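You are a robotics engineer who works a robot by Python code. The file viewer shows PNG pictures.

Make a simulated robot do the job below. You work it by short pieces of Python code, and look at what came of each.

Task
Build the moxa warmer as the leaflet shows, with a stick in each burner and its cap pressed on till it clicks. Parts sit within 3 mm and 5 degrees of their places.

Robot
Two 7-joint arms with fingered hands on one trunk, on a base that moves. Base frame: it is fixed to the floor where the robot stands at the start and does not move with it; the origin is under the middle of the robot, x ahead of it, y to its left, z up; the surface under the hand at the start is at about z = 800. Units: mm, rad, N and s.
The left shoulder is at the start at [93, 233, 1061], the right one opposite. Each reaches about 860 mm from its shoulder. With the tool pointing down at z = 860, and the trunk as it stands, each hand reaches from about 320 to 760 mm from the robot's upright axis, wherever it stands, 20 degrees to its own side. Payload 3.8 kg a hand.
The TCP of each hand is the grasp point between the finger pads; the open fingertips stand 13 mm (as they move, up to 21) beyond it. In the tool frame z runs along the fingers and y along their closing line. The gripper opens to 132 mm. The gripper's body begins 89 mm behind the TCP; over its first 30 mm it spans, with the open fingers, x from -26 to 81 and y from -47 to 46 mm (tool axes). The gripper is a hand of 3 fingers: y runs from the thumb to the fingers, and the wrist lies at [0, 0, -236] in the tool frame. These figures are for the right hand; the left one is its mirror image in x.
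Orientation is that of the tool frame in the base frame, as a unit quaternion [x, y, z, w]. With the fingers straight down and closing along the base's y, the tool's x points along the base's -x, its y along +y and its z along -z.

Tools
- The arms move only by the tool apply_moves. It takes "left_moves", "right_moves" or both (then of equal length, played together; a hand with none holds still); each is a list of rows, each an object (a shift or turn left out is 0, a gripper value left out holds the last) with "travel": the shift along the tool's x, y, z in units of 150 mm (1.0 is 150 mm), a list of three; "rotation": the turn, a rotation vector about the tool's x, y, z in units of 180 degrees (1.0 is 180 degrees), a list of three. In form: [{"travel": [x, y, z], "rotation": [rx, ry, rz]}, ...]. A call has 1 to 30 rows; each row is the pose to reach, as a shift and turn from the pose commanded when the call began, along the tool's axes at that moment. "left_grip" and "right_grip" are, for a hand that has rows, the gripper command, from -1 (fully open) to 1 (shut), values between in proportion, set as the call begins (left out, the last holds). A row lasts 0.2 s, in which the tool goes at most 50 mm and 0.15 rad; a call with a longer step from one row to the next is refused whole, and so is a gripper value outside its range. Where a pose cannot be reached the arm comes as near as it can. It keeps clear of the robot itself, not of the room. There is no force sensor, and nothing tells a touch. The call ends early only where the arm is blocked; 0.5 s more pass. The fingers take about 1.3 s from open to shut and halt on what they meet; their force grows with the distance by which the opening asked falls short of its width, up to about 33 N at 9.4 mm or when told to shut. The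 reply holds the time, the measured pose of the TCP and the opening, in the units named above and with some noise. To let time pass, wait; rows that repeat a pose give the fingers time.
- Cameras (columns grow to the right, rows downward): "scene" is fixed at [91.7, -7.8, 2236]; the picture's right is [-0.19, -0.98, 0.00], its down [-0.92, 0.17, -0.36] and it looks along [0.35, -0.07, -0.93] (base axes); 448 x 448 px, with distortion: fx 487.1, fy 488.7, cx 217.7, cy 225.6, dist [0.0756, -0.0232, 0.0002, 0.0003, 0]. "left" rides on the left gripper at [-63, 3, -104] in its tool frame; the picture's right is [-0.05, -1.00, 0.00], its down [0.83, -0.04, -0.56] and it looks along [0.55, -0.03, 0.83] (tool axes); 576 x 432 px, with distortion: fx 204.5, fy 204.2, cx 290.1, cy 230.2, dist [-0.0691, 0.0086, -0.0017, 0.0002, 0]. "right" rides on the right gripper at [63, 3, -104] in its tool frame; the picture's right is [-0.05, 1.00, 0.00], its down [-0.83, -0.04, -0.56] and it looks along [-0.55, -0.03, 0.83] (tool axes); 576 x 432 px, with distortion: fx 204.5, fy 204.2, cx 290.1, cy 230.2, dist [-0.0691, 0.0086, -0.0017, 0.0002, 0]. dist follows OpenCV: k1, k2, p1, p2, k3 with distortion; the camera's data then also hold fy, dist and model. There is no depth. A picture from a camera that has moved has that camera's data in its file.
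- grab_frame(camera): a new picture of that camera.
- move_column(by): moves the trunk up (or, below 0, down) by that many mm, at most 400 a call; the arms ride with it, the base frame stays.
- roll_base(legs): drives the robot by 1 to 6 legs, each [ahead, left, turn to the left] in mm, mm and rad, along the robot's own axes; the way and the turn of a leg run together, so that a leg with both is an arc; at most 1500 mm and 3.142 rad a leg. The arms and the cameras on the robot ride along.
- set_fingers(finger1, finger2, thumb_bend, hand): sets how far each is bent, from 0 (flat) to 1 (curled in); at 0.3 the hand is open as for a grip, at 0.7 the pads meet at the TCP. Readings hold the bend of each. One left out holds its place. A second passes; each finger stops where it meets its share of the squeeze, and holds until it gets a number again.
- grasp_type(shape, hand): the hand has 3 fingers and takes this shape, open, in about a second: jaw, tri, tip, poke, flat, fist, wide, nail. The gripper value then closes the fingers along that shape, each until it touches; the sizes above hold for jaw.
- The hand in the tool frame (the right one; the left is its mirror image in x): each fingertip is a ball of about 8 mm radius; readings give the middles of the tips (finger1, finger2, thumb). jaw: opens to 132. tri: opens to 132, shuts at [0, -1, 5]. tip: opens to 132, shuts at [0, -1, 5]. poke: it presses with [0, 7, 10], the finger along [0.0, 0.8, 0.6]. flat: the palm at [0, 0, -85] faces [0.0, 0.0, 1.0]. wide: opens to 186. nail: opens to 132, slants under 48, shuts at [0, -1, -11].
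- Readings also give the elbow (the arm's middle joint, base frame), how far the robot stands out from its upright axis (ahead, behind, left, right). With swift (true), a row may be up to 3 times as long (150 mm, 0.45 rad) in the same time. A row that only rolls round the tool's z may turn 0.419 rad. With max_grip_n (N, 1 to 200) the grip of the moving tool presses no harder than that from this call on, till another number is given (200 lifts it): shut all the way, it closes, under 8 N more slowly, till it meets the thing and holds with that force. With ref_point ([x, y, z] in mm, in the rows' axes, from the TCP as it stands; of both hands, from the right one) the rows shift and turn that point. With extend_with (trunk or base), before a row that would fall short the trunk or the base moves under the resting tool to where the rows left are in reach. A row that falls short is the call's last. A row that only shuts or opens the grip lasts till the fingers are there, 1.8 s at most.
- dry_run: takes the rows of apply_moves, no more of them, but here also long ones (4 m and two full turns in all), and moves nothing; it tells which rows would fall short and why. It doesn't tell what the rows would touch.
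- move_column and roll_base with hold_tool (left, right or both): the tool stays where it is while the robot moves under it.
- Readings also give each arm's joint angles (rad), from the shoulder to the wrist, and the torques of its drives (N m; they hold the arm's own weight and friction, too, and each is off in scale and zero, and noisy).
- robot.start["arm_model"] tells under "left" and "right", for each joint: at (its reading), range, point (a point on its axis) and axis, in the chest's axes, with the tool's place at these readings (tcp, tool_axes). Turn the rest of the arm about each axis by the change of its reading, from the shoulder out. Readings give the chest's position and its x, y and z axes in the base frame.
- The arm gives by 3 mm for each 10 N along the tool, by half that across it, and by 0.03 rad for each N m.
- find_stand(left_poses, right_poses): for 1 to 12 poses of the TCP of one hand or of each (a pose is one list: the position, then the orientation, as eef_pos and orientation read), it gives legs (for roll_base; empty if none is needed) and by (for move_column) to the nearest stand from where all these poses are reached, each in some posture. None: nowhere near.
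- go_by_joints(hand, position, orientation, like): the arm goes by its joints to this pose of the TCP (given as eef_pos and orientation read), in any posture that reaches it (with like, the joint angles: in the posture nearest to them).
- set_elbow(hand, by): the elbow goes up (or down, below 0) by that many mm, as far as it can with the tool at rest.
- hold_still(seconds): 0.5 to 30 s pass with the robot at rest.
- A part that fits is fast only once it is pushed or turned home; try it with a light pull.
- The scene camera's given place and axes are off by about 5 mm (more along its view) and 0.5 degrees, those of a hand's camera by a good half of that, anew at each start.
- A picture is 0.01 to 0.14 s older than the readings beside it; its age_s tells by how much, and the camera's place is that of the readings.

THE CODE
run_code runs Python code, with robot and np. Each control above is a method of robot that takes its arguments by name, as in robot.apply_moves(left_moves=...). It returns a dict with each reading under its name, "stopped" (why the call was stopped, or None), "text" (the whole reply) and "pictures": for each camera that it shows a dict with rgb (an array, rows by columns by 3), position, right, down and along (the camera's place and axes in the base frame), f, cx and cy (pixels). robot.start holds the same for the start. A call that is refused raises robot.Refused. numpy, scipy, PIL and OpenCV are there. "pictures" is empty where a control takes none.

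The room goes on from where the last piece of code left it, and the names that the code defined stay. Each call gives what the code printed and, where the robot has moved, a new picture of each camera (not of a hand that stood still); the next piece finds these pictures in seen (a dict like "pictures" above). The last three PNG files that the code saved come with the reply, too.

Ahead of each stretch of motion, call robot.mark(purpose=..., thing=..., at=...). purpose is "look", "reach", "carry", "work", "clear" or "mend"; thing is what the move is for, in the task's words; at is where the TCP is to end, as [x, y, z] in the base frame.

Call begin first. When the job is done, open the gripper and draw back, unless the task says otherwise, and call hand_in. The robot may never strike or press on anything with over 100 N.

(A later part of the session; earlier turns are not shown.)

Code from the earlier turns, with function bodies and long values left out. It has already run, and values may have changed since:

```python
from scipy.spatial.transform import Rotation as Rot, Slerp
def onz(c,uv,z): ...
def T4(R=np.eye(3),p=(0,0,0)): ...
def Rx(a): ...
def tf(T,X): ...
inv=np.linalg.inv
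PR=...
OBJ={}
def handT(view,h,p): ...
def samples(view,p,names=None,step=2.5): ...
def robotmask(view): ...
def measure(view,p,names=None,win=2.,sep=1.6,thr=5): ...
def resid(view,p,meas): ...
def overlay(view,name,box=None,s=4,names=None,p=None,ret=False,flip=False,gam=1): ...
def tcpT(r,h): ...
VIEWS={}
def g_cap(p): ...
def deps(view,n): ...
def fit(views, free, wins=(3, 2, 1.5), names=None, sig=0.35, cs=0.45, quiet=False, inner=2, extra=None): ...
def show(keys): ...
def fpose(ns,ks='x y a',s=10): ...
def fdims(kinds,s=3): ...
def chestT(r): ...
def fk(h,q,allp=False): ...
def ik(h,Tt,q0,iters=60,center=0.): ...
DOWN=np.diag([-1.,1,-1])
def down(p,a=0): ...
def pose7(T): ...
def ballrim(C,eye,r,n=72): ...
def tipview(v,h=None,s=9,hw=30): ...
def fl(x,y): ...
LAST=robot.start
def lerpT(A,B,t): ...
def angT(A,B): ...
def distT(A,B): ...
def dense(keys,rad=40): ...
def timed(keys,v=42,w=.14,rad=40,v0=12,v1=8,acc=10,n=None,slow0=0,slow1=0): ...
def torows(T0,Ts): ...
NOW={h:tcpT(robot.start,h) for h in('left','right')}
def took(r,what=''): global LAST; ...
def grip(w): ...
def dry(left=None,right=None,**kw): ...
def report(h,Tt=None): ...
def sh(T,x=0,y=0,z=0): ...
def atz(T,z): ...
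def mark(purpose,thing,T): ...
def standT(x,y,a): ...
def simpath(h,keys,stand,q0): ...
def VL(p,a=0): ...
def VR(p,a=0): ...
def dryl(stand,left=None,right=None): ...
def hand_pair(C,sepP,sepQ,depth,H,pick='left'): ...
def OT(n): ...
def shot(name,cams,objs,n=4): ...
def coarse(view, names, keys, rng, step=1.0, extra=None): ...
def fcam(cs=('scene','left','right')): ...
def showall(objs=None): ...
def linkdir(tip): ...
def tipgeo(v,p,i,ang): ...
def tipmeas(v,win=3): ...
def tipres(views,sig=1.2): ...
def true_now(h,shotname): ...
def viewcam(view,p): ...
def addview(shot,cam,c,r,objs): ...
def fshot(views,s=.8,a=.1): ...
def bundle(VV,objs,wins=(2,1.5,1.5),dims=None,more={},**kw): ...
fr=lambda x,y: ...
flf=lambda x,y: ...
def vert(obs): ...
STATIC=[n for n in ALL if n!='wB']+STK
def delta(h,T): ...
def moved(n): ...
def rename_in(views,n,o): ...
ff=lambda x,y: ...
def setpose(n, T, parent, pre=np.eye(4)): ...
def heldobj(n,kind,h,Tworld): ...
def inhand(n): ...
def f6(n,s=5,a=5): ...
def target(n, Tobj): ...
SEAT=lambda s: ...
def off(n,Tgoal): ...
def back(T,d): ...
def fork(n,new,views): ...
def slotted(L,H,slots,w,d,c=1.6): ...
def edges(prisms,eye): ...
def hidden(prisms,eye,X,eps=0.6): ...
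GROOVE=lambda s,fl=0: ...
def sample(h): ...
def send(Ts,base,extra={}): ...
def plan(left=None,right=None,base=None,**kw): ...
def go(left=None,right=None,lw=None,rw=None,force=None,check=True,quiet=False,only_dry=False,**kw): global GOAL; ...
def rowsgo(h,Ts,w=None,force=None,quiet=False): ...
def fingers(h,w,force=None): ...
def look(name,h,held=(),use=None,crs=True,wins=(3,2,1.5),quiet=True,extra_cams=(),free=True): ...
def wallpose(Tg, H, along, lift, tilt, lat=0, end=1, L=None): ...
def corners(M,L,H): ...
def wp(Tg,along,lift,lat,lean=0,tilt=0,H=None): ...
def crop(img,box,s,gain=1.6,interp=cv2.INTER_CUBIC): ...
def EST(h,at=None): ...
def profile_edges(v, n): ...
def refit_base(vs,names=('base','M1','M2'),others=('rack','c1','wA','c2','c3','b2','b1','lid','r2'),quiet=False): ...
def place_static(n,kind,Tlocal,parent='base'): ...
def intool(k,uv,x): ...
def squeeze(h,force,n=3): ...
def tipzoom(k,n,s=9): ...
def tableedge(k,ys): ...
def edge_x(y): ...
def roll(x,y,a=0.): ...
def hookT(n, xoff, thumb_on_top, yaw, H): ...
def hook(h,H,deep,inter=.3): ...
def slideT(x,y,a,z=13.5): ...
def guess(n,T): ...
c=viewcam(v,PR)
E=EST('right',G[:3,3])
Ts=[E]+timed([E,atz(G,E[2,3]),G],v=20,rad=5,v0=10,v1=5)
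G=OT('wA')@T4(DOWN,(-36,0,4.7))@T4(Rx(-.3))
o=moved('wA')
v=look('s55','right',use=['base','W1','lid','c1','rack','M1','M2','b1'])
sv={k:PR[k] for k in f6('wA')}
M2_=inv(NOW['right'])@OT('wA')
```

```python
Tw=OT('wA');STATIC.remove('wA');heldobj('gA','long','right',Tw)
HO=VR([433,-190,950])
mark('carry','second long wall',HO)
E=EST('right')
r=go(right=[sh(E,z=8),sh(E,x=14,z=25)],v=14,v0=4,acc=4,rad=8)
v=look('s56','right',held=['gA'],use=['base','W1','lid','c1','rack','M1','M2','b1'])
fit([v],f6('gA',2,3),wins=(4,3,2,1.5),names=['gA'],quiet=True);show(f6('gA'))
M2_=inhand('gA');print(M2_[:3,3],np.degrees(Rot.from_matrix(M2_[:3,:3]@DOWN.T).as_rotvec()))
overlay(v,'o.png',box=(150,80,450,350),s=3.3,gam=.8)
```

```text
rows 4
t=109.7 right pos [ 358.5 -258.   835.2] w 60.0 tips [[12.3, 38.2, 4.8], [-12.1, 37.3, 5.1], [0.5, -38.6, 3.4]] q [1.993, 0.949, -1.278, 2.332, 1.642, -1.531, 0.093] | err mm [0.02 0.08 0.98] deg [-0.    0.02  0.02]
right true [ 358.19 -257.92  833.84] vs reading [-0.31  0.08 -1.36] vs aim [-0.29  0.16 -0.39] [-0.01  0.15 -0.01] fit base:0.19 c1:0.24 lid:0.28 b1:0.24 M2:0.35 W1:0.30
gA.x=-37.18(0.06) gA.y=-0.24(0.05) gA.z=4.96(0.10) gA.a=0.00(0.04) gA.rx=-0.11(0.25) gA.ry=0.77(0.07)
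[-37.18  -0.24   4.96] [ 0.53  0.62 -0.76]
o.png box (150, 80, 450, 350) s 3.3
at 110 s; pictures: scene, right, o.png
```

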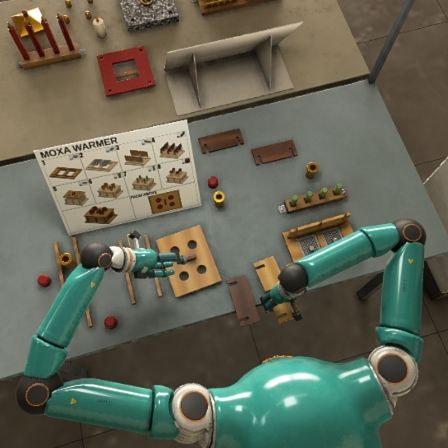

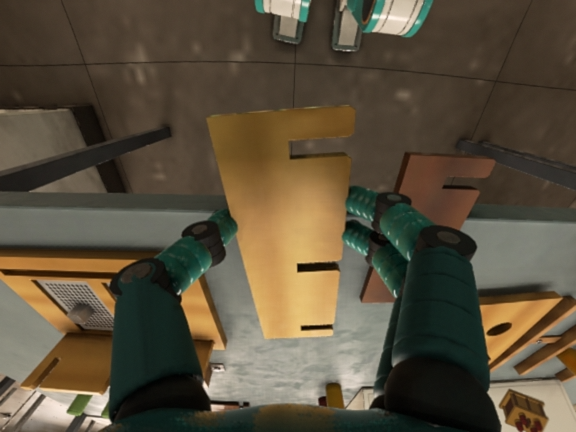

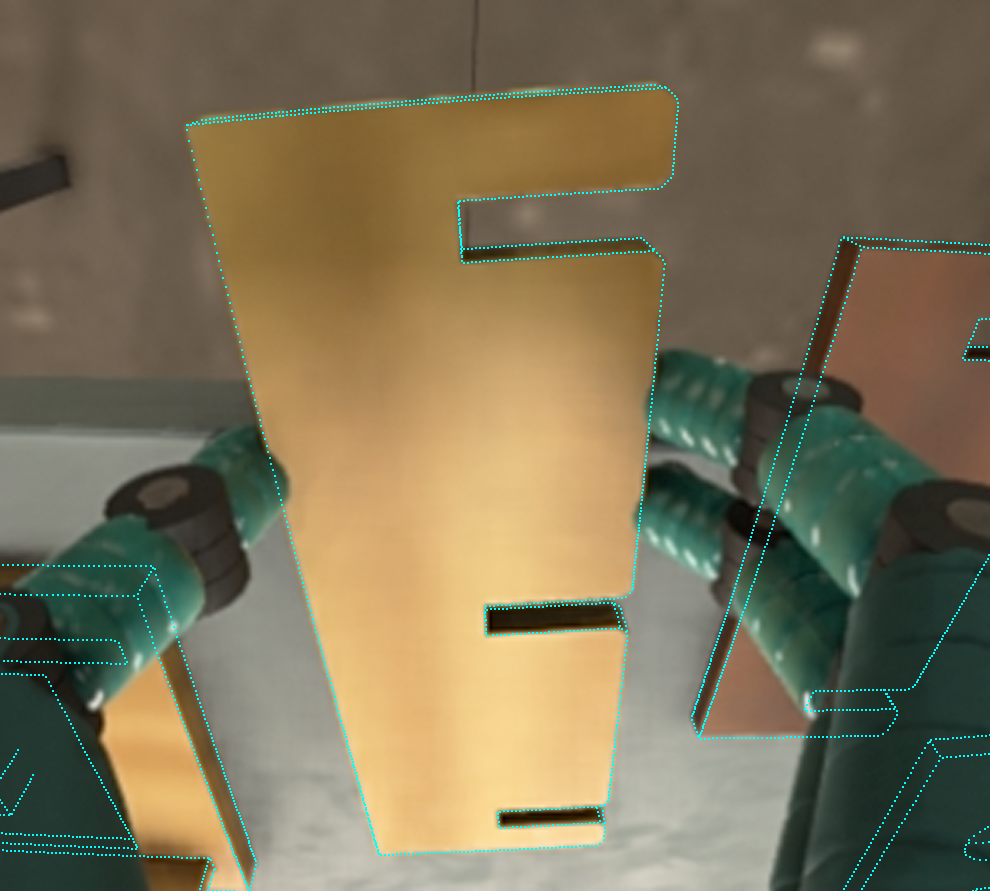

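```python
PLL=np.array([[-1,0,0],[0,0,-1],[0,-1,0.]])   # placer tool axes in the plate frame (left from the right picker)
print(np.linalg.det(PLL))
HO=VR([433,-195,940])
Wh=HO@inhand('gA')
GL=Wh@T4(PLL,(16,-3,0))
print(GL.round(2))
Tg=GROOVE(1);GLg=Tg@T4(PLL,(16,-3,0));print(GLg.round(2))
st=standT(*LAST['robot x, y, heading'][:2],np.degrees(LAST['robot x, y, heading'][2]))
simpath('left',[NOW['left'],back(GL,62),GL,sh(GL,z=10),sh(GLg,z=60),GLg],st,LAST['left_joint angles'])
PK=VR([455,-590,925])
simpath('right',[NOW['right'],HO,back(HO,45),sh(PK,z=50),PK],st,LAST['right_joint angles'])
go(left=[back(GL,62)],right=[sh(EST('right'),z=25,x=15),HO],only_dry=True)
```

```text
1.0
[[  -1.     -0.01    0.01  486.21]
 [  -0.02    0.7    -0.71 -193.53]
 [  -0.     -0.71   -0.7   934.25]
 [   0.      0.      0.      1.  ]]
[[   0.11   -0.99    0.    445.67]
 [  -0.99   -0.11    0.   -418.74]
 [   0.      0.     -1.    836.63]
 [   0.      0.      0.      1.  ]]
left [ 485. -149.  978.] err 0.0 marg 0.50 [ 1.95  1.35 -1.13  2.01 -0.98  0.95 -0.53] elbow [ 329.  274. 1109.]
left [ 486. -194.  934.] err 0.0 marg 0.50 [ 1.93  1.22 -1.21  2.02 -1.14  0.84 -0.43] elbow [ 358.  246. 1091.]
left [ 486. -194.  944.] err 0.0 marg 0.50 [ 1.94  1.22 -1.19  2.01 -1.13  0.86 -0.42] elbow [ 358.  246. 1094.]
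left [ 446. -419.  897.] err 0.0 marg 0.45 [ 2.45  0.07 -1.48  1.   -1.2   1.5   1.54] elbow [ 375. -128. 1142.]
left [ 446. -419.  837.] err 0.0 marg 0.44 [ 2.36  0.04 -1.54  1.03 -1.26  1.41  1.56] elbow [ 382. -129. 1111.]
right [ 433. -195.  940.] err 0.0 marg 0.20 [ 1.71  1.22 -0.89  2.21  1.83 -0.98 -0.2 ] elbow [ 354. -645. 1050.]
right [ 433. -227.  972.] err 0.0 marg 0.31 [ 1.7   1.32 -0.79  2.2   1.97 -1.04 -0.28] elbow [ 333. -666. 1065.]
right [ 455. -590.  975.] err 0.0 marg 0.11 [ 1.08  2.01 -0.69  1.53  2.74 -1.51 -1.63] elbow [ 158. -730. 1157.]
right [ 455. -590.  925.] err 0.0 marg 0.12 [ 1.06  1.99 -0.79  1.57  2.74 -1.41 -1.72] elbow [ 162. -733. 1147.]
9 every row is in reach
left fingertips at the last pose, as now bent (base frame): [[498.0, -135.0, 955.0], [474.0, -136.0, 956.0], [486.0, -170.0, 992.0]]
right fingertips at the last pose, as now bent (base frame): [[422.0, -165.0, 963.0], [446.0, -165.0, 963.0], [434.0, -221.0, 909.0]]
at 110 s; pictures: scene
```

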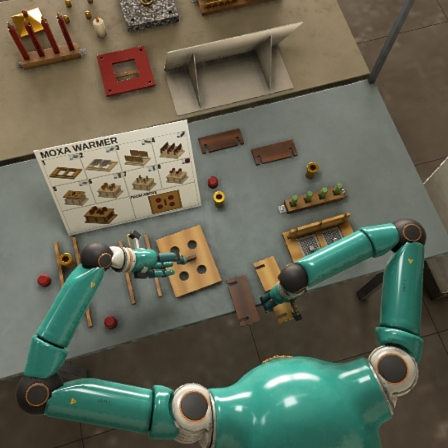

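```python
r=go(left=[back(GL,64)],right=[sh(EST('right'),z=25,x=15),HO],v=32,w=.11)
vs=look('s57','right',held=['gA'],extra_cams=['left'],use=['base','W1','lid','c1','rack','M1','M2','b1','b2','c2','c3','k1','r2','r1','k2'])
fit(vs,{**f6('gA',2,3),**fshot(vs,1.2,.15)},wins=(3,2,1.5),quiet=True);show(f6('gA'))
for x in vs: NOW[x['cam']]=handT(x,x['cam'],PR);sample(x['cam'])
M2_=inhand('gA');print(M2_[:3,3],np.degrees(Rot.from_matrix(M2_[:3,:3]@DOWN.T).as_rotvec()))
print('left in plate',(inv(OT('gA'))@NOW['left']).round(3))
overlay(vs[0],'o.png',box=(60,20,520,420),s=2,gam=.8);overlay(vs[1],'o2.png',box=(60,20,520,420),s=2,gam=.8)
```

```text
rows 10
t=112.2 left pos [ 485.1 -147.1  976.8] w 35.0 tips [[-12.0, 25.0, 5.0], [11.9, 23.9, 4.6], [0.1, -26.2, 3.3]] q [1.946, 1.349, -1.134, 2.005, -0.986, 0.953, -0.532] | err mm [-0.27  0.77 -2.28] deg [0.1  0.13 0.  ]
t=112.2 right pos [ 434.3 -195.8  939.3] w 60.0 tips [[12.3, 38.2, 4.8], [-12.1, 37.3, 5.1], [0.5, -38.6, 3.4]] q [1.716, 1.225, -0.913, 2.197, 1.845, -0.969, -0.23] | err mm [ 1.3 -0.8 -0.7] deg [-0.08 -0.04  0.11]
right true [ 433.77 -195.59  940.24] vs reading [-0.53  0.21  0.94] vs aim [ 0.77 -0.59  0.24] [-0.02 -0.11  0.06] fit base:0.10 c1:0.17 c2:0.29 c3:0.25 lid:0.21 k2:0.19 r1:0.25 r2:0.22 rack:0.05 M1:0.31 W1:0.29
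left true [ 485.11 -148.87  977.3 ] vs reading [ 0.01 -1.77  0.5 ] vs aim [-0.25 -1.01 -1.78] [0.2  0.07 0.04] fit base:0.20 c1:0.28 lid:0.11 rack:0.22 M1:0.20 M2:0.20 W1:0.33
gA.x=-37.06(0.05) gA.y=-0.24(0.06) gA.z=4.98(0.09) gA.a=0.07(0.04) gA.rx=-0.40(0.21) gA.ry=0.84(0.05)
[-37.06  -0.24   4.98] [ 0.24  0.7  -0.69]
left in plate [[-1.   -0.   -0.   15.25]
 [ 0.   -0.   -1.   59.28]
 [ 0.   -1.    0.   -1.56]
 [ 0.    0.    0.    1.  ]]
o.png box (60, 20, 520, 420) s 2
o2.png box (60, 20, 520, 420) s 2
at 112 s; pictures: scene, right, left, o.png, o2.png
```

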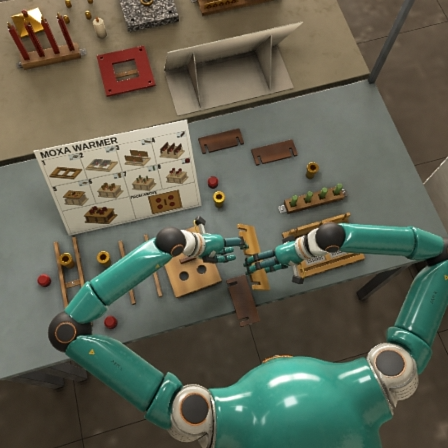

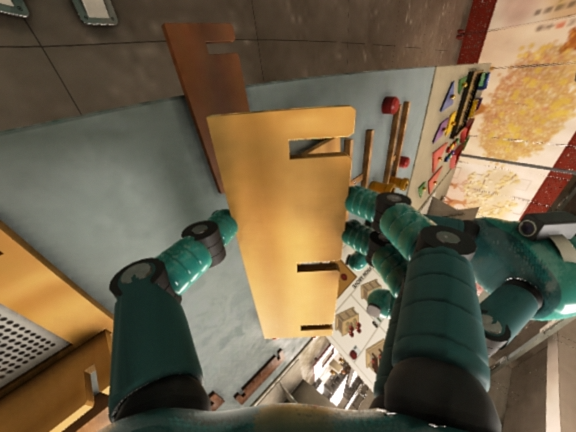

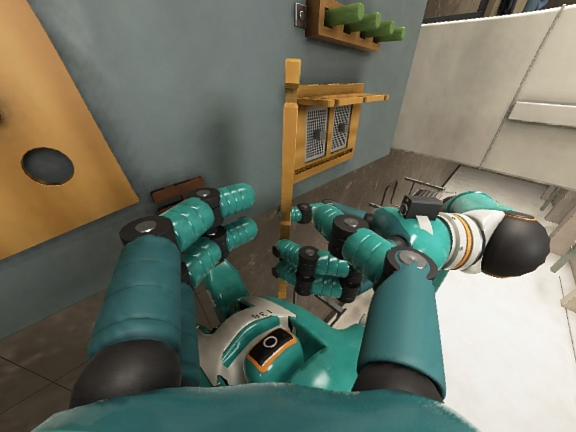

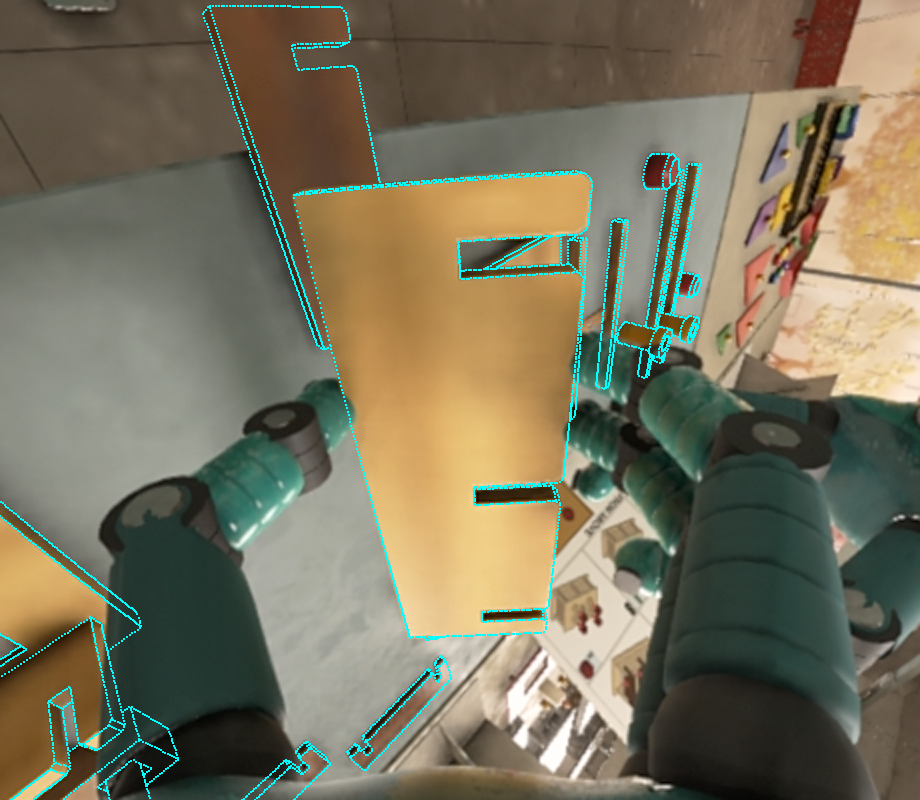

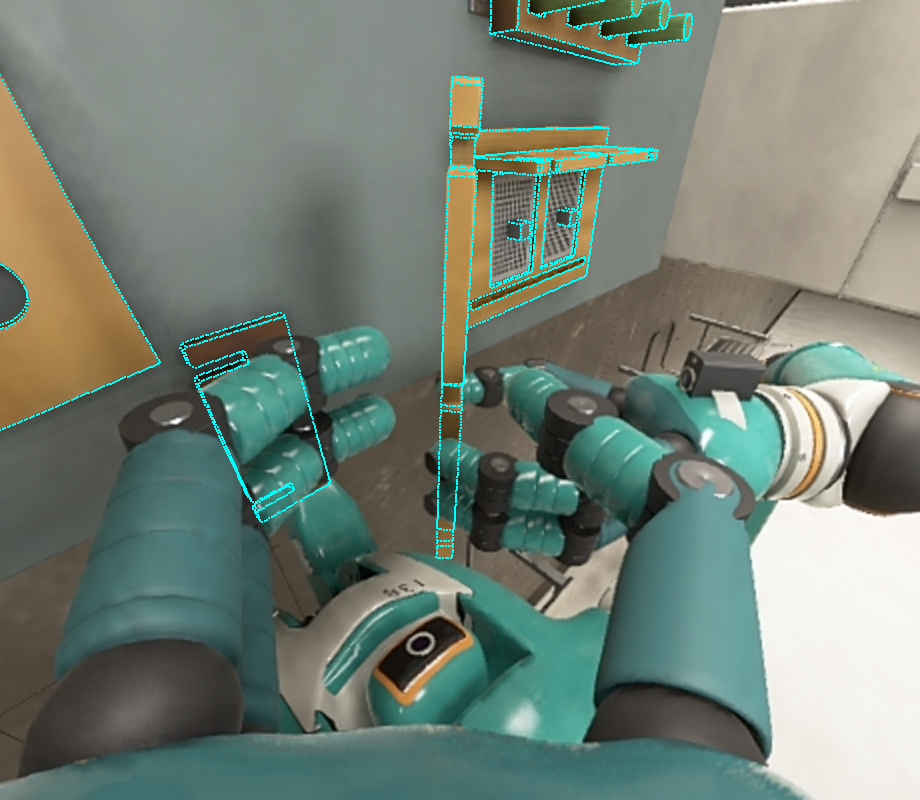

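```python
GL=OT('gA')@T4(PLL,(16,-3,-.5))
mark('reach','second long wall',GL)
r=go(left=[GL],v=24,v1=5)
vs=shot('s58',['right','left'],STATIC+['gA'],n=3)
fit(vs,{**fshot(vs,1.2,.15)},wins=(3,2,1.5),quiet=True)
for x in vs: NOW[x['cam']]=handT(x,x['cam'],PR);sample(x['cam'])
Mx=inv(OT('gA'))@NOW['left'];print('left in plate',Mx[:3,3],np.degrees(Rot.from_matrix(Mx[:3,:3]@PLL.T).as_rotvec()))
overlay(vs[1],'o2.png',box=(160,20,420,340),s=2.6,gam=.8)
```

```text
rows 4
t=113.3 left pos [ 486.5 -193.7  933. ] w 35.0 tips [[-12.0, 25.0, 5.0], [11.9, 23.9, 4.6], [0.1, -26.2, 3.3]] q [1.967, 1.223, -1.26, 2.012, -1.124, 0.817, -0.442] | err mm [-0.36  0.02 -1.17] deg [-0.18  0.03 -0.02]
left in plate [14.1  -3.22 -0.66] [ 0.03 -0.18  0.17]
o2.png box (160, 20, 420, 340) s 2.6
at 113 s; pictures: scene, left, o2.png
```

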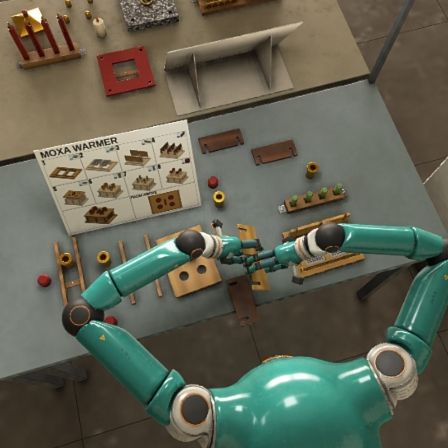

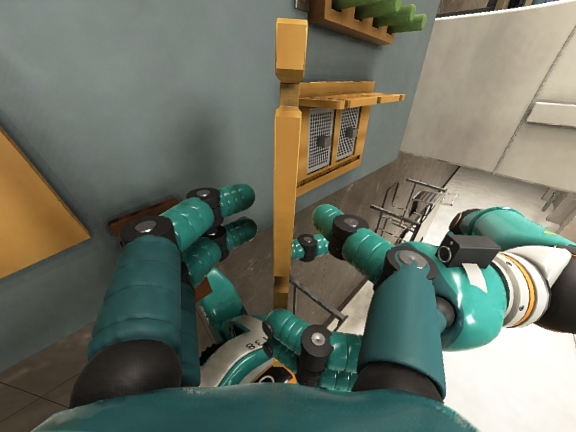

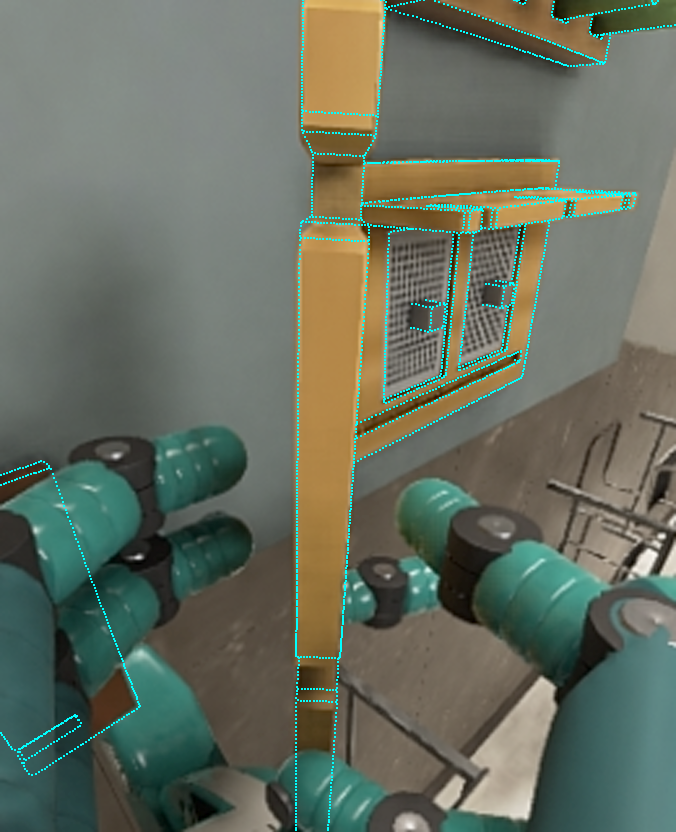

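```python
r=squeeze('left',30,3)
fork('gA','gA1',[])
vs=shot('s59',['right','left'],STATIC+['gA1'],n=3)
fit(vs,{**f6('gA1',1.5,2),**fshot(vs,1.2,.15)},wins=(3,2,1.5),quiet=True);show(f6('gA1'))
for x in vs: NOW[x['cam']]=handT(x,x['cam'],PR);sample(x['cam'])
Mx=inv(OT('gA1'))@NOW['left'];print('left in plate',Mx[:3,3],np.degrees(Rot.from_matrix(Mx[:3,:3]@PLL.T).as_rotvec()))
overlay(vs[1],'o2.png',box=(160,10,420,340),s=2.6,gam=.8)
```

```text
t=115.4 left pos [ 486.3 -193.5  932.9] w 5.7 tips [[-11.9, 8.0, 4.3], [11.9, 8.5, 4.5], [0.3, -11.3, 2.5]] q [1.969, 1.223, -1.26, 2.014, -1.124, 0.817, -0.44]
gA1.x=-37.24(0.05) gA1.y=-0.11(0.05) gA1.z=4.73(0.09) gA1.a=-0.10(0.04) gA1.rx=0.17(0.16) gA1.ry=0.12(0.04)
left in plate [13.85 -3.55 -1.6 ] [ 0.61  0.57 -0.05]
o2.png box (160, 10, 420, 340) s 2.6
at 115 s; pictures: scene, left, o2.png
```

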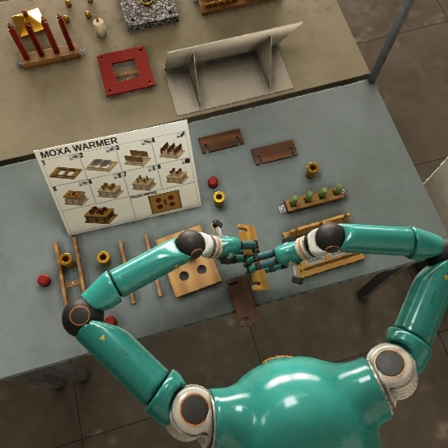

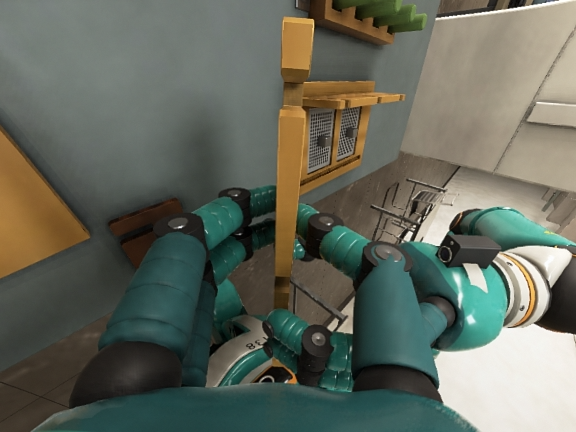

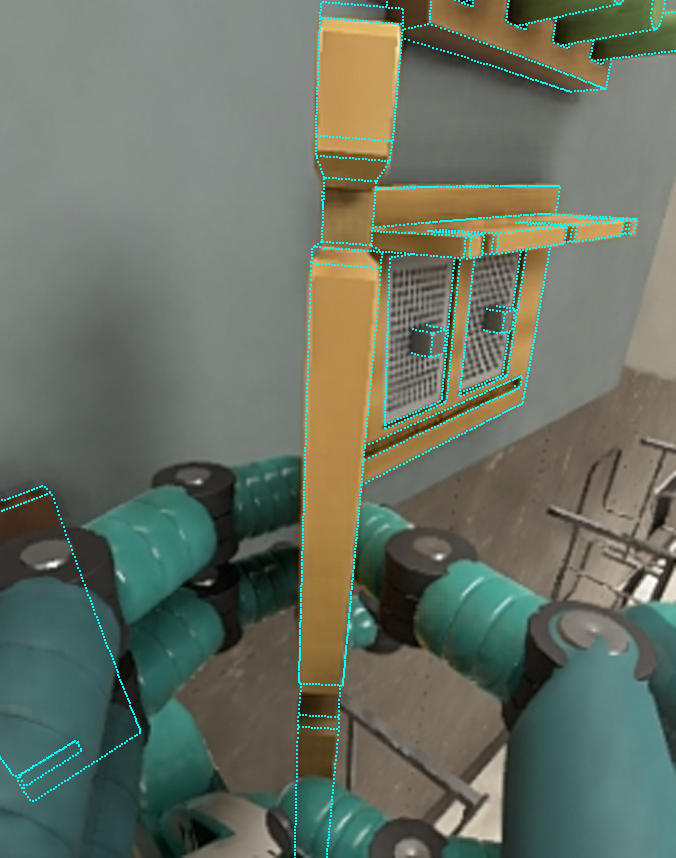

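```python
mark('clear','second long wall',back(NOW['right'],45))
r=fingers('right',80)
heldobj('gA2','long','left',OT('gA1'))
vs=shot('s60',['right','left'],STATIC+['gA2'],n=3)
fit(vs,{**f6('gA2',1.5,3),**fshot(vs,1.2,.15)},wins=(4,3,2,1.5),quiet=True);show(f6('gA2'))
for x in vs: NOW[x['cam']]=handT(x,x['cam'],PR);sample(x['cam'])
Mx=inv(OT('gA2'))@NOW['left'];print('left in plate',Mx[:3,3],np.degrees(Rot.from_matrix(Mx[:3,:3]@PLL.T).as_rotvec()))
def hsph(h,w):
    s=1 if h=='right' else -1;y=w/2+8;S=[]
    k=47-13+ (w-0)*.24
    for x,sg in((12,1),(-12,1),(0,-1)):
        pts=[(y,5,8),((2*y+k)/3+1,-13,10),((y+2*k)/3+2,-31,11),(k,-50,13),((k+30)/2,-72,13)]
        S+=[(x,sg*a,b,c) for a,b,c in pts]
    S+=[(0,20,-112,30),(0,-20,-112,30),(0,0,-150,42),(0,0,-195,42),(0,0,-236,45),(s*63,3,-116,22),(s*72,3,-135,20)]
    return np.array(S,float)
def boxd(Tb,half,P): 
    q=np.abs(tf(inv(Tb),P))-half;return np.linalg.norm(np.maximum(q,0),axis=1)+np.minimum(q.max(1),0)
def HALF(kind): return np.array([PR['lL']/2,PR['lH']/2,4] if kind=='long' else [PR['cL']/2,PR['cH']/2,4])
def clear2(TL,TR,wl,wr,held=None):
    SL,SR=hsph('left',wl),hsph('right',wr);out=[]
    for A,B in zip(TL,TR):
        a,b=tf(A,SL[:,:3]),tf(B,SR[:,:3]);d=(np.linalg.norm(a[:,None]-b[None],axis=2)-SL[:,3:4]-SR[None,:,3]).min();e=0
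        if held:
            h=OBJ[held]['parent'];Tw=(A if h=='left' else B)@inhand(held);P,S=(b,SR) if h=='left' else (a,SL)
            e=(boxd(Tw,HALF(OBJ[held]['kind']),P)-S[:,3]).min()
        out.append((int(d),int(e)))
    print('hand-hand, hand-plate:',out)
print([k for k in PR if '.' not in k])
Tg=GROOVE(1)
A1=target('gA2',sh(Tg,z=6+12))
PK=VR([510,-600,925])
ER,EL=EST('right'),EST('left')
kr=[back(ER,50),sh(lerpT(back(ER,50),PK,.6),z=25),PK];kl=[sh(EL,z=5),sh(lerpT(EL,A1,.5),z=30),sh(A1,z=40),A1]
simpath('right',[ER]+kr,st,LAST['right_joint angles']);simpath('left',[EL]+kl,st,LAST['left_joint angles'])
Ts=plan(kl,kr,{'left':EL,'right':ER},v=40,w=.13)
clear2(Ts['left'],Ts['right'],6,80,'gA2')
```

```text
t=116.6 right pos [ 434.3 -195.7  939. ] w 78.1 tips [[11.9, 48.0, 5.4], [-11.5, 48.4, 4.9], [0.5, -50.0, 3.5]] q [1.728, 1.23, -0.925, 2.199, 1.848, -0.963, -0.23]
gA2.x=13.71(0.05) gA2.y=-1.00(0.09) gA2.z=-3.39(0.11) gA2.a=0.32(0.04) gA2.rx=1.86(0.15) gA2.ry=-0.43(0.05)
left in plate [13.67 -3.46 -1.36] [ 2.47  0.88 -0.48]
['tz', 't', 'lL', 'lH', 'lS', 'lw', 'ld', 'cL', 'cH', 'cS', 'cw', 'cd', 'dL', 'dW', 'dt', 'hr', 'hx', 'hy', 'kw', 'kl', 'kh', 'bL', 'bW', 'bt', 'gL', 'gw', 'gS', 'ra', 'rb', 'rS', 'wa', 'wb', 'rd', 'ma', 'mb', 'mt', 'mk', 'mk2', 'mh', 'ur', 'uR', 'ui', 'uh', 'uc', 'pr', 'ph', 'sr', 'sh', 'aL', 'aw', 'aS', 'ah', 'eL', 'ew', 'eS', 'eh', 'qL', 'qW', 'qa', 'qS', 'qh', 'pc', 'pr2', 'rv', 'rsh']
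right [ 434. -231.  975.] err 0.0 marg 0.31 [ 1.72  1.34 -0.81  2.2   2.   -1.03 -0.31] elbow [ 330. -669. 1072.]
right [ 480. -452.  970.] err 0.0 marg 0.34 [ 1.2   1.77 -0.51  1.82  2.48 -1.3  -1.14] elbow [ 206. -735. 1103.]
right [ 510. -600.  925.] err 0.0 marg 0.34 [ 1.07  1.69 -0.5   1.31  2.45 -1.61 -1.54] elbow [ 213. -736. 1075.]
left [ 485. -193.  938.] err 0.0 marg 0.49 [ 1.97  1.23 -1.25  2.02 -1.12  0.83 -0.44] elbow [ 356.  247. 1100.]
left [ 465. -307.  924.] err 0.0 marg 0.46 [ 2.36  0.73 -1.47  1.87 -1.46  1.06  1.01] elbow [ 412.   78. 1170.]
left [ 445. -421.  894.] err 0.0 marg 0.46 [ 2.45  0.06 -1.51  0.97 -1.14  1.49  1.52] elbow [ 374. -130. 1142.]
left [ 445. -421.  854.] err 0.0 marg 0.45 [ 2.39  0.04 -1.54  0.99 -1.18  1.43  1.53] elbow [ 379. -130. 1121.]
hand-hand, hand-plate: [(15, 3), (13, -1), (10, 7), (6, 17), (5, 26), (7, 29), (14, 33), (26, 39), (39, 45), (53, 49), (66, 50), (77, 48), (88, 44), (94, 42), (97, 45), (102, 60), (108, 73)]
at 117 s; pictures: scene, right
```

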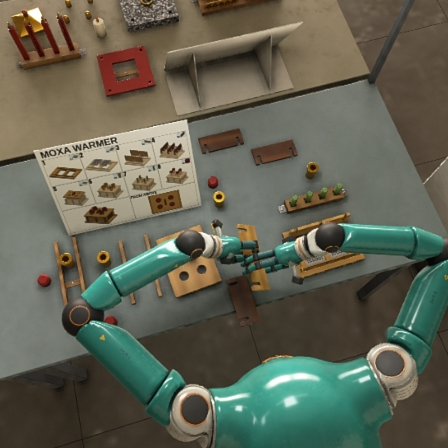

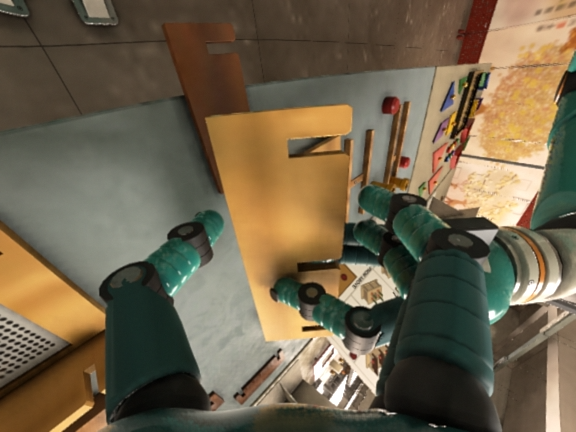

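```python
def plan(left=None,right=None,base=None,delay=None,early=None,per=None,**kw):
    delay=delay or {};early=early or {};per=per or {}
    ks={h:[(base or NOW)[h]]+list(k) for h,k in(('left',left),('right',right)) if k is not None}
    K={h:{**kw,**per.get(h,{})} for h in ks}
    Ts={h:timed(k,**K[h]) for h,k in ks.items()};N=max(len(t)+delay.get(h,0)+early.get(h,0) for h,t in Ts.items())
    out={}
    for h,t in Ts.items():
        d,e=delay.get(h,0),early.get(h,0)
        if len(t)!=N-d-e: t=timed(ks[h],**{**K[h],'n':N-d-e})
        out[h]=[ks[h][0]]*d+t+[t[-1]]*e
    return out
kw=dict(v=42,w=.135,delay={'left':4},early={'right':5})
Ts=plan(kl,kr,{'left':EL,'right':ER},**kw)
clear2(Ts['left'],Ts['right'],6,80,'gA2')
low=[min(tf(T@inhand('gA2'),np.array([[s*95,-33,0] for s in(-1,1)]))[:,2]) for T in Ts['left']];print(np.round(low))
print([int(boxd(OT('W1'),HALF('long'),tf(T@inhand('gA2'),np.array([[s,y,0] for s in(-95,-50,0,50,95) for y in(-33,33)]))).min()) for T in Ts['left']])
mark('carry','second long wall',target('gA2',Tg))
r=go(left=kl,right=kr,**kw)
fork('gA2','gA3',[])
USE=['base','W1','M1','M2','rack','c1','lid','b1','b2','t1','t2','t3','t4','c2','c3','k1']
vs=look('s61','left',held=['gA3'],extra_cams=['right'],use=USE)
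overlay(vs[0],'o.png',box=(60,0,520,420),s=2,gam=.8);overlay(vs[1],'o2.png',box=(150,60,450,300),s=3.5,gam=.8)
```

```text
hand-hand, hand-plate: [(16, 8), (17, 22), (21, 44), (39, 67), (57, 80), (75, 92), (90, 103), (105, 111), (120, 119), (135, 124), (148, 126), (162, 127), (172, 127), (178, 123), (177, 116), (170, 103), (155, 83), (138, 64), (120, 54), (111, 63), (108, 73)]
[912. 912. 912. 912. 917. 914. 909. 902. 897. 892. 887. 883. 879. 875. 871. 869. 866. 863. 856. 837. 825.]
[121, 121, 121, 121, 119, 112, 102, 91, 82, 73, 66, 61, 59, 61, 66, 71, 80, 91, 102, 106, 105]
rows 21
t=121.2 left pos [ 445.4 -420.7  854.6] w 5.5 tips [[-11.9, 8.0, 4.3], [12.2, 8.1, 5.3], [0.1, -11.1, 3.0]] q [2.435, 0.047, -1.602, 0.983, -1.11, 1.4, 1.513] | err mm [0.82 0.52 0.43] deg [-0.19 -0.01  0.14]
t=121.2 right pos [ 509.4 -601.3  927.2] w 78.2 tips [[11.9, 48.0, 5.4], [-11.5, 48.4, 4.9], [0.5, -50.0, 3.5]] q [1.274, 1.735, -0.766, 1.307, 2.519, -1.587, -1.588] | err mm [-0.6 -1.3  2.2] deg [-0.08 -0.15  0.06]
left true [ 444.89 -421.1   854.33] vs reading [-0.51 -0.4  -0.27] vs aim [0.31 0.12 0.16] [0.01 0.04 0.22] fit base:0.19 rack:0.15 t2:0.30 t3:0.54 t4:0.34 M1:0.24 M2:0.33 W1:0.37
right true [ 509.15 -600.76  928.23] vs reading [-0.25  0.54  1.03] vs aim [-0.85 -0.76  3.23] [-0.05 -0.2  -0.  ] fit base:0.21 c1:0.20 c2:0.24 c3:0.18 lid:0.21 b1:0.83 b2:0.20 rack:0.19 t2:0.39 t3:0.43 t4:0.31 M1:0.29 M2:0.24 W1:0.23
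o.png box (60, 0, 520, 420) s 2
o2.png box (150, 60, 450, 300) s 3.5
at 121 s; pictures: scene, right, left, o.png, o2.png
```

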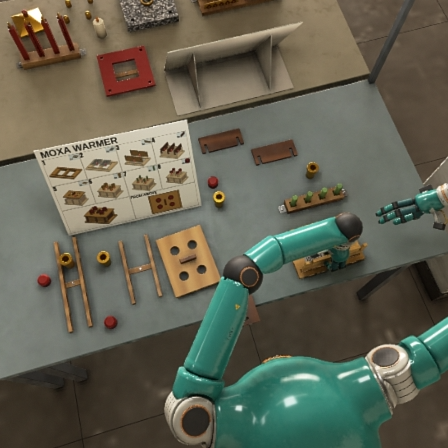

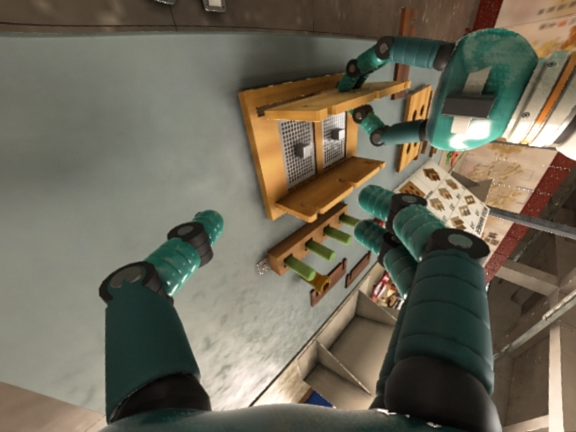

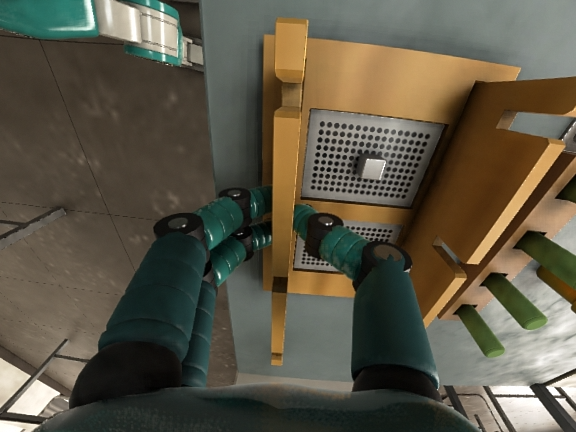

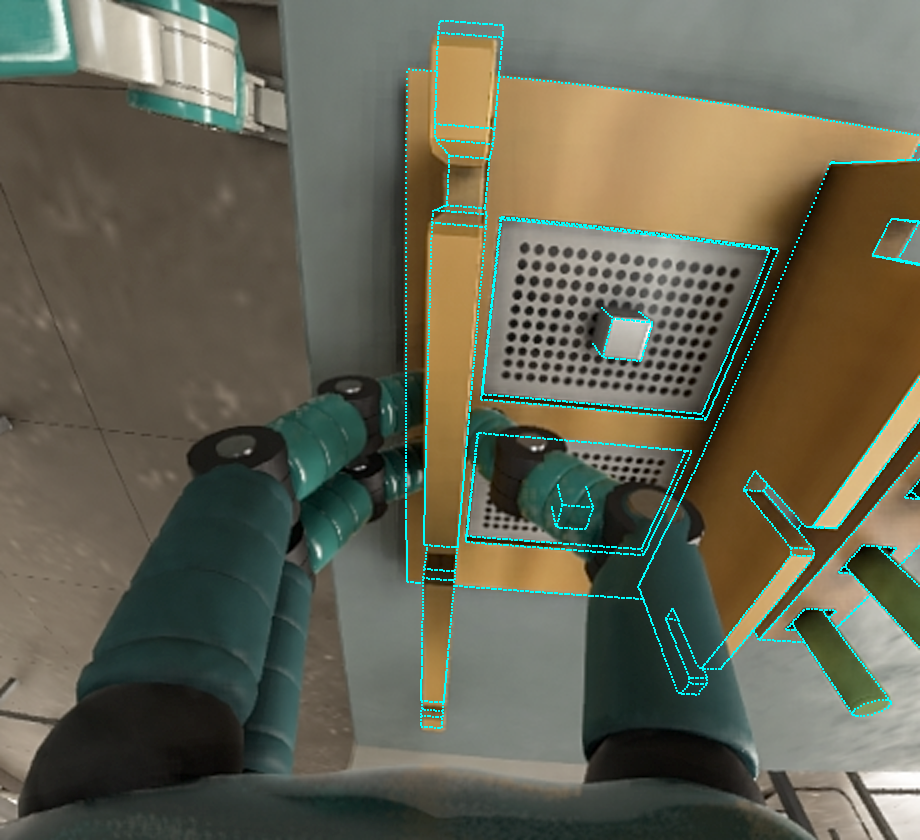

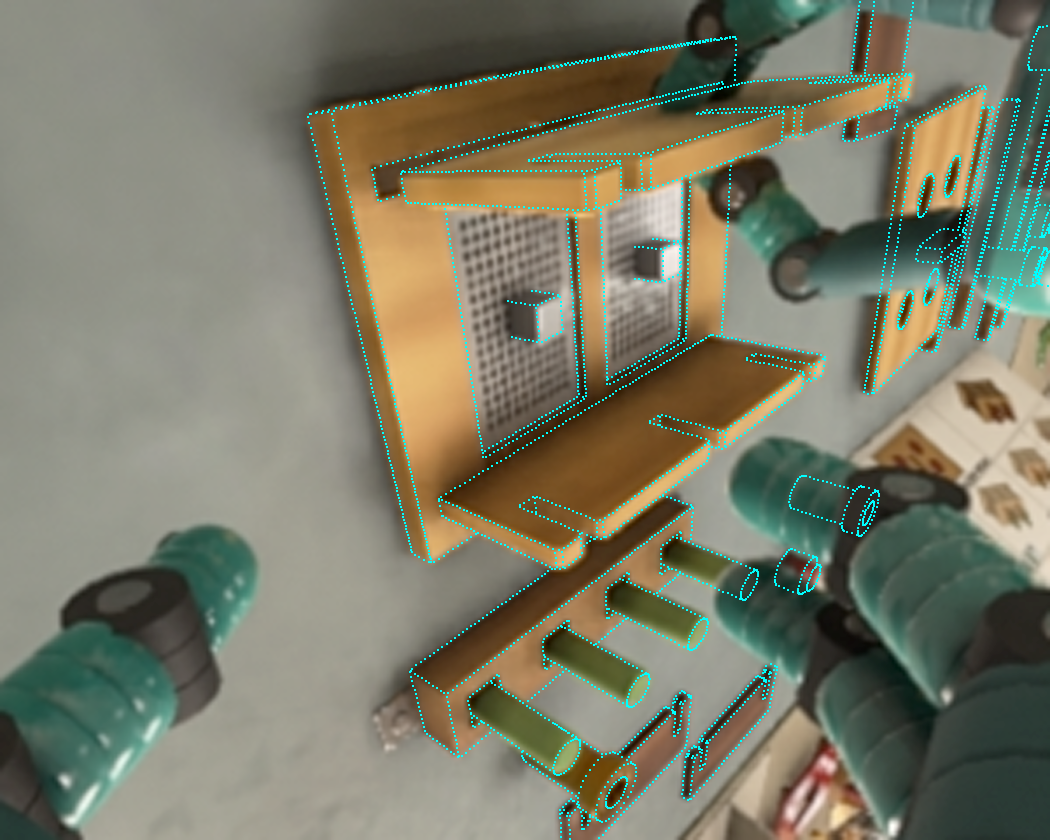

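```python
def refit(vs,held,extra={},wins=(3,2,1.5),base=True):
    fr={**fshot(vs,1.5,.15),**extra}
    if held: fr.update(f6(held,1.5,2))
    if base: fr.update(fpose(['base'],s=1))
    s=fit(vs,fr,wins=wins,quiet=True)
    for x in vs:
        if x['cam']!='scene': NOW[x['cam']]=handT(x,x['cam'],PR)
    return s
s=refit(vs,'gA3',f6('W1',.5,1));show({**f6('gA3'),**fpose(['base']),**f6('W1')})
for h in NOW: sample(h)
print({k:(x[0],round(x[1],2)) for k,x in s.items()})
Tg=GROOVE(1);off('gA3',Tg)
profile_edges(vs[0],'gA3');profile_edges(vs[1],'gA3');profile_edges(vs[1],'W1')
print({k:round(PR[k],2) for k in 't lL lH lS lw ld cL cH cS cw cd gL gw gS bt rd'.split()})
overlay(vs[0],'o.png',box=(240,0,340,140),s=6,gam=.8);overlay(vs[1],'o2.png',box=(230,60,430,140),s=5.5,gam=.8)
```

```text
gA3.x=13.87(0.07) gA3.y=-1.07(0.07) gA3.z=-3.98(0.14) gA3.a=-0.18(0.03) gA3.rx=1.63(0.11) gA3.ry=-0.38(0.10) base.x=502.39(0.12) base.y=-428.81(0.14) base.a=96.60(0.05) W1.x=-0.60(0.06) W1.y=-55.15(0.12) W1.z=38.62(0.10) W1.a=-0.26(0.09) W1.rx=0.13(0.22) W1.ry=0.06(0.08)
{('s61l', 'base'): (516, 0.2), ('s61l', 'b2'): (30, 0.17), ('s61l', 'rack'): (214, 0.14), ('s61l', 't1'): (6, 0.9), ('s61l', 't2'): (40, 0.45), ('s61l', 't3'): (81, 0.56), ('s61l', 't4'): (73, 0.3), ('s61l', 'M1'): (211, 0.24), ('s61l', 'M2'): (47, 0.31), ('s61l', 'W1'): (410, 0.12), ('s61l', 'gA3'): (324, 0.29), ('s61r', 'base'): (408, 0.22), ('s61r', 'c1'): (82, 0.2), ('s61r', 'c2'): (84, 0.24), ('s61r', 'c3'): (73, 0.19), ('s61r', 'lid'): (251, 0.2), ('s61r', 'b1'): (35, 0.88), ('s61r', 'b2'): (96, 0.2), ('s61r', 'b4'): (7, 0.74), ('s61r', 'k1'): (20, 0.66), ('s61r', 'k2'): (10, 0.72), ('s61r', 'r1'): (30, 0.44), ('s61r', 'r2'): (110, 0.4), ('s61r', 'rack'): (133, 0.16), ('s61r', 't1'): (13, 0.33), ('s61r', 't2'): (52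, 0.24), ('s61r', 't3'): (47, 0.34), ('s61r', 't4'): (54, 0.33), ('s61r', 'M1'): (45, 0.26), ('s61r', 'M2'): (52, 0.26), ('s61r', 'W1'): (169, 0.18), ('s61r', 'gA3'): (259, 0.33)}
gA3 vs goal: mm [-0.14 18.7   0.51] deg [0.3  0.74 0.  ]
gA3 [(np.float64(-97.2), 19), (np.float64(-94.8), 47), (np.float64(-92.4), 17), (np.float64(-85.5), 49), (np.float64(-83.2), 11), (np.float64(-81.3), 11), (np.float64(-79.3), 46), (np.float64(-76.9), 10), (np.float64(-74.1), 81), (np.float64(-70.9), 13), (np.float64(-7.8), 52), (np.float64(3.9), 54), (np.float64(70.8), 24), (np.float64(78.1), 9), (np.float64(79.7), 25), (np.float64(82.6), 14), (np.float64(93.3), 14), (np.float64(96.7), 43)]
gA3 [(np.float64(-98.9), 14), (np.float64(-94.1), 17), (np.float64(-84.3), 61), (np.float64(-78.3), 36), (np.float64(-72.8), 25), (np.float64(-24.7), 9), (np.float64(-22.9), 9), (np.float64(-4.7), 14), (np.float64(0.2), 29), (np.float64(6.1), 21), (np.float64(21.5), 11), (np.float64(23.4), 11), (np.float64(26.1), 9), (np.float64(72.7), 60), (np.float64(76.7), 28), (np.float64(81.1), 24), (np.float64(84.8), 44), (np.float64(87.0), 29), (np.float64(91.8), 30), (np.float64(93.2), 33), (np.float64(94.4), 47), (np.float64(96.5), 35), (np.float64(97.7), 35)]
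W1 [(np.float64(-99.3), 81), (np.float64(-95.8), 12), (np.float64(-87.4), 11), (np.float64(-84.1), 95), (np.float64(-82.6), 84), (np.float64(-78.1), 79), (np.float64(-72.5), 14), (np.float64(-71.0), 13), (np.float64(-10.5), 9), (np.float64(-8.6), 13), (np.float64(-4.3), 32), (np.float64(-1.3), 22), (np.float64(1.7), 28), (np.float64(4.9), 23), (np.float64(10.0), 12), (np.float64(49.0), 9), (np.float64(67.7), 11), (np.float64(71.3), 17), (np.float64(74.0), 59), (np.float64(81.8), 46), (np.float64(84.8), 39), (np.float64(89.0), 22), (np.float64(93.4), 31), (np.float64(95.7), 33), (np.float64(99.1), 16)]
{'t': np.float64(7.93), 'lL': np.float64(190.23), 'lH': np.float64(66.15), 'lS': np.float64(78.14), 'lw': np.float64(8.71), 'ld': np.float64(30.2), 'cL': np.float64(144.07), 'cH': np.float64(59.45), 'cS': np.float64(55.06), 'cw': np.float64(8.77), 'cd': np.float64(30.22), 'gL': np.float64(191.1), 'gw': np.float64(8.79), 'gS': np.float64(55.06), 'bt': np.float64(11.55), 'rd': np.float64(6.0)}
o.png box (240, 0, 340, 140) s 6
o2.png box (230, 60, 430, 140) s 5.5
at 121 s; pictures: o.png, o2.png
```

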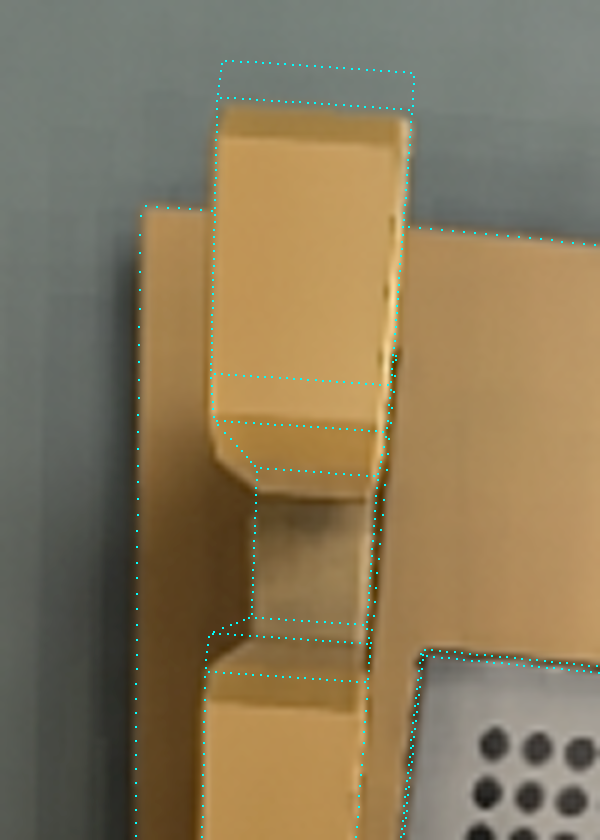

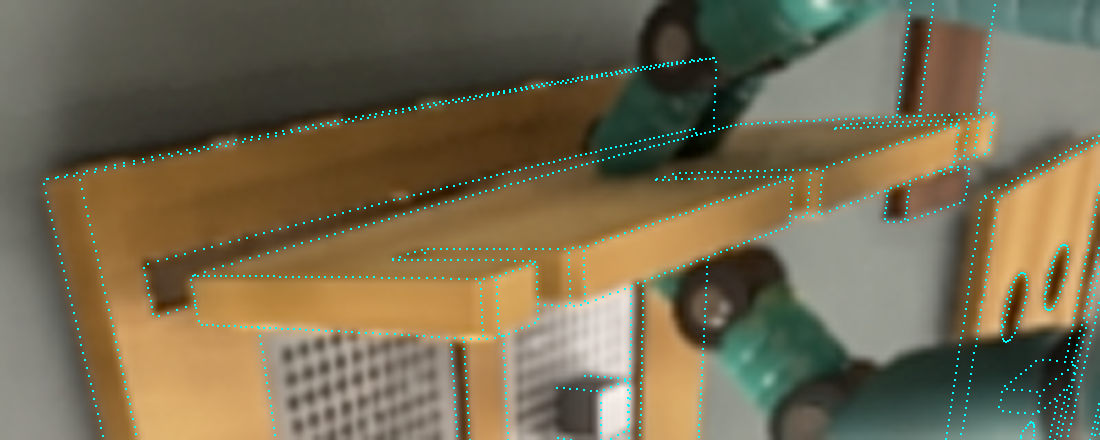

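```python
sv=dict(PR)
for dx,dz,dry in[(1.8,0,0),(1.2,1.5,0),(1.5,.5,.5),(1.5,.5,-.5)]:
    PR.update(sv);PR['gA3.x']+=dx;PR['gA3.z']+=dz;PR['gA3.a']+=dry
    s=refit(vs,'gA3',wins=(2,1.5,1.2),base=False);show(f6('gA3'));print({k:(x[0],round(x[1],2)) for k,x in s.items() if k[1]=='gA3'});off('gA3',Tg)
profile_edges(vs[0],'gA3');profile_edges(vs[1],'gA3')
overlay(vs[0],'o.png',box=(240,0,340,140),s=6,gam=.8);overlay(vs[0],'o3.png',box=(240,260,340,380),s=6,gam=.8);overlay(vs[1],'o2.png',box=(230,60,430,140),s=5.5,gam=.8)
```

```text
gA3.x=15.27(0.03) gA3.y=-1.13(0.07) gA3.z=-4.24(0.08) gA3.a=-0.20(0.03) gA3.rx=1.71(0.11) gA3.ry=-0.44(0.07)
{('s61l', 'gA3'): (357, 0.21), ('s61r', 'gA3'): (251, 0.28)}
gA3 vs goal: mm [-1.52 18.99  0.6 ] deg [0.23 0.75 0.05]
gA3.x=15.18(0.04) gA3.y=-1.13(0.07) gA3.z=-3.97(0.10) gA3.a=-0.19(0.03) gA3.rx=1.71(0.11) gA3.ry=-0.61(0.08)
{('s61l', 'gA3'): (354, 0.25), ('s61r', 'gA3'): (236, 0.24)}
gA3 vs goal: mm [-1.44 18.72  0.59] deg [0.23 0.75 0.22]
gA3.x=15.27(0.03) gA3.y=-1.13(0.07) gA3.z=-4.23(0.08) gA3.a=-0.17(0.03) gA3.rx=1.76(0.11) gA3.ry=-0.44(0.07)
{('s61l', 'gA3'): (358, 0.22), ('s61r', 'gA3'): (252, 0.32)}
gA3 vs goal: mm [-1.52 18.99  0.6 ] deg [0.19 0.73 0.04]
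gA3.x=15.28(0.03) gA3.y=-1.18(0.07) gA3.z=-4.18(0.08) gA3.a=-0.34(0.03) gA3.rx=1.90(0.11) gA3.ry=-0.43(0.07)
{('s61l', 'gA3'): (346, 0.39), ('s61r', 'gA3'): (254, 0.33)}
gA3 vs goal: mm [-1.51 18.94  0.63] deg [0.04 0.89 0.04]
gA3 [(np.float64(-95.5), 19), (np.float64(-93.3), 44), (np.float64(-90.7), 17), (np.float64(-83.8), 45), (np.float64(-81.4), 11), (np.float64(-79.6), 10), (np.float64(-77.5), 44), (np.float64(-75.0), 9), (np.float64(-72.2), 82), (np.float64(-69.1), 12), (np.float64(-6.1), 52), (np.float64(5.6), 54), (np.float64(72.2), 23), (np.float64(81.2), 24), (np.float64(84.0), 13), (np.float64(94.7), 14), (np.float64(98.0), 42)]
gA3 [(np.float64(-98.0), 13), (np.float64(-93.2), 17), (np.float64(-83.4), 61), (np.float64(-77.5), 37), (np.float64(-72.0), 26), (np.float64(-24.1), 9), (np.float64(-22.3), 9), (np.float64(-4.3), 14), (np.float64(0.5), 29), (np.float64(6.3), 21), (np.float64(21.6), 11), (np.float64(23.8), 10), (np.float64(26.3), 9), (np.float64(73.0), 65), (np.float64(76.7), 23), (np.float64(81.2), 28), (np.float64(84.5), 44), (np.float64(86.0), 30), (np.float64(87.9), 22), (np.float64(91.7), 27), (np.float64(94.5), 47), (np.float64(97.9), 38)]
o.png box (240, 0, 340, 140) s 6
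o3.png box (240, 260, 340, 380) s 6
o2.png box (230, 60, 430, 140) s 5.5
at 121 s; pictures: o.png, o3.png, o2.png
```

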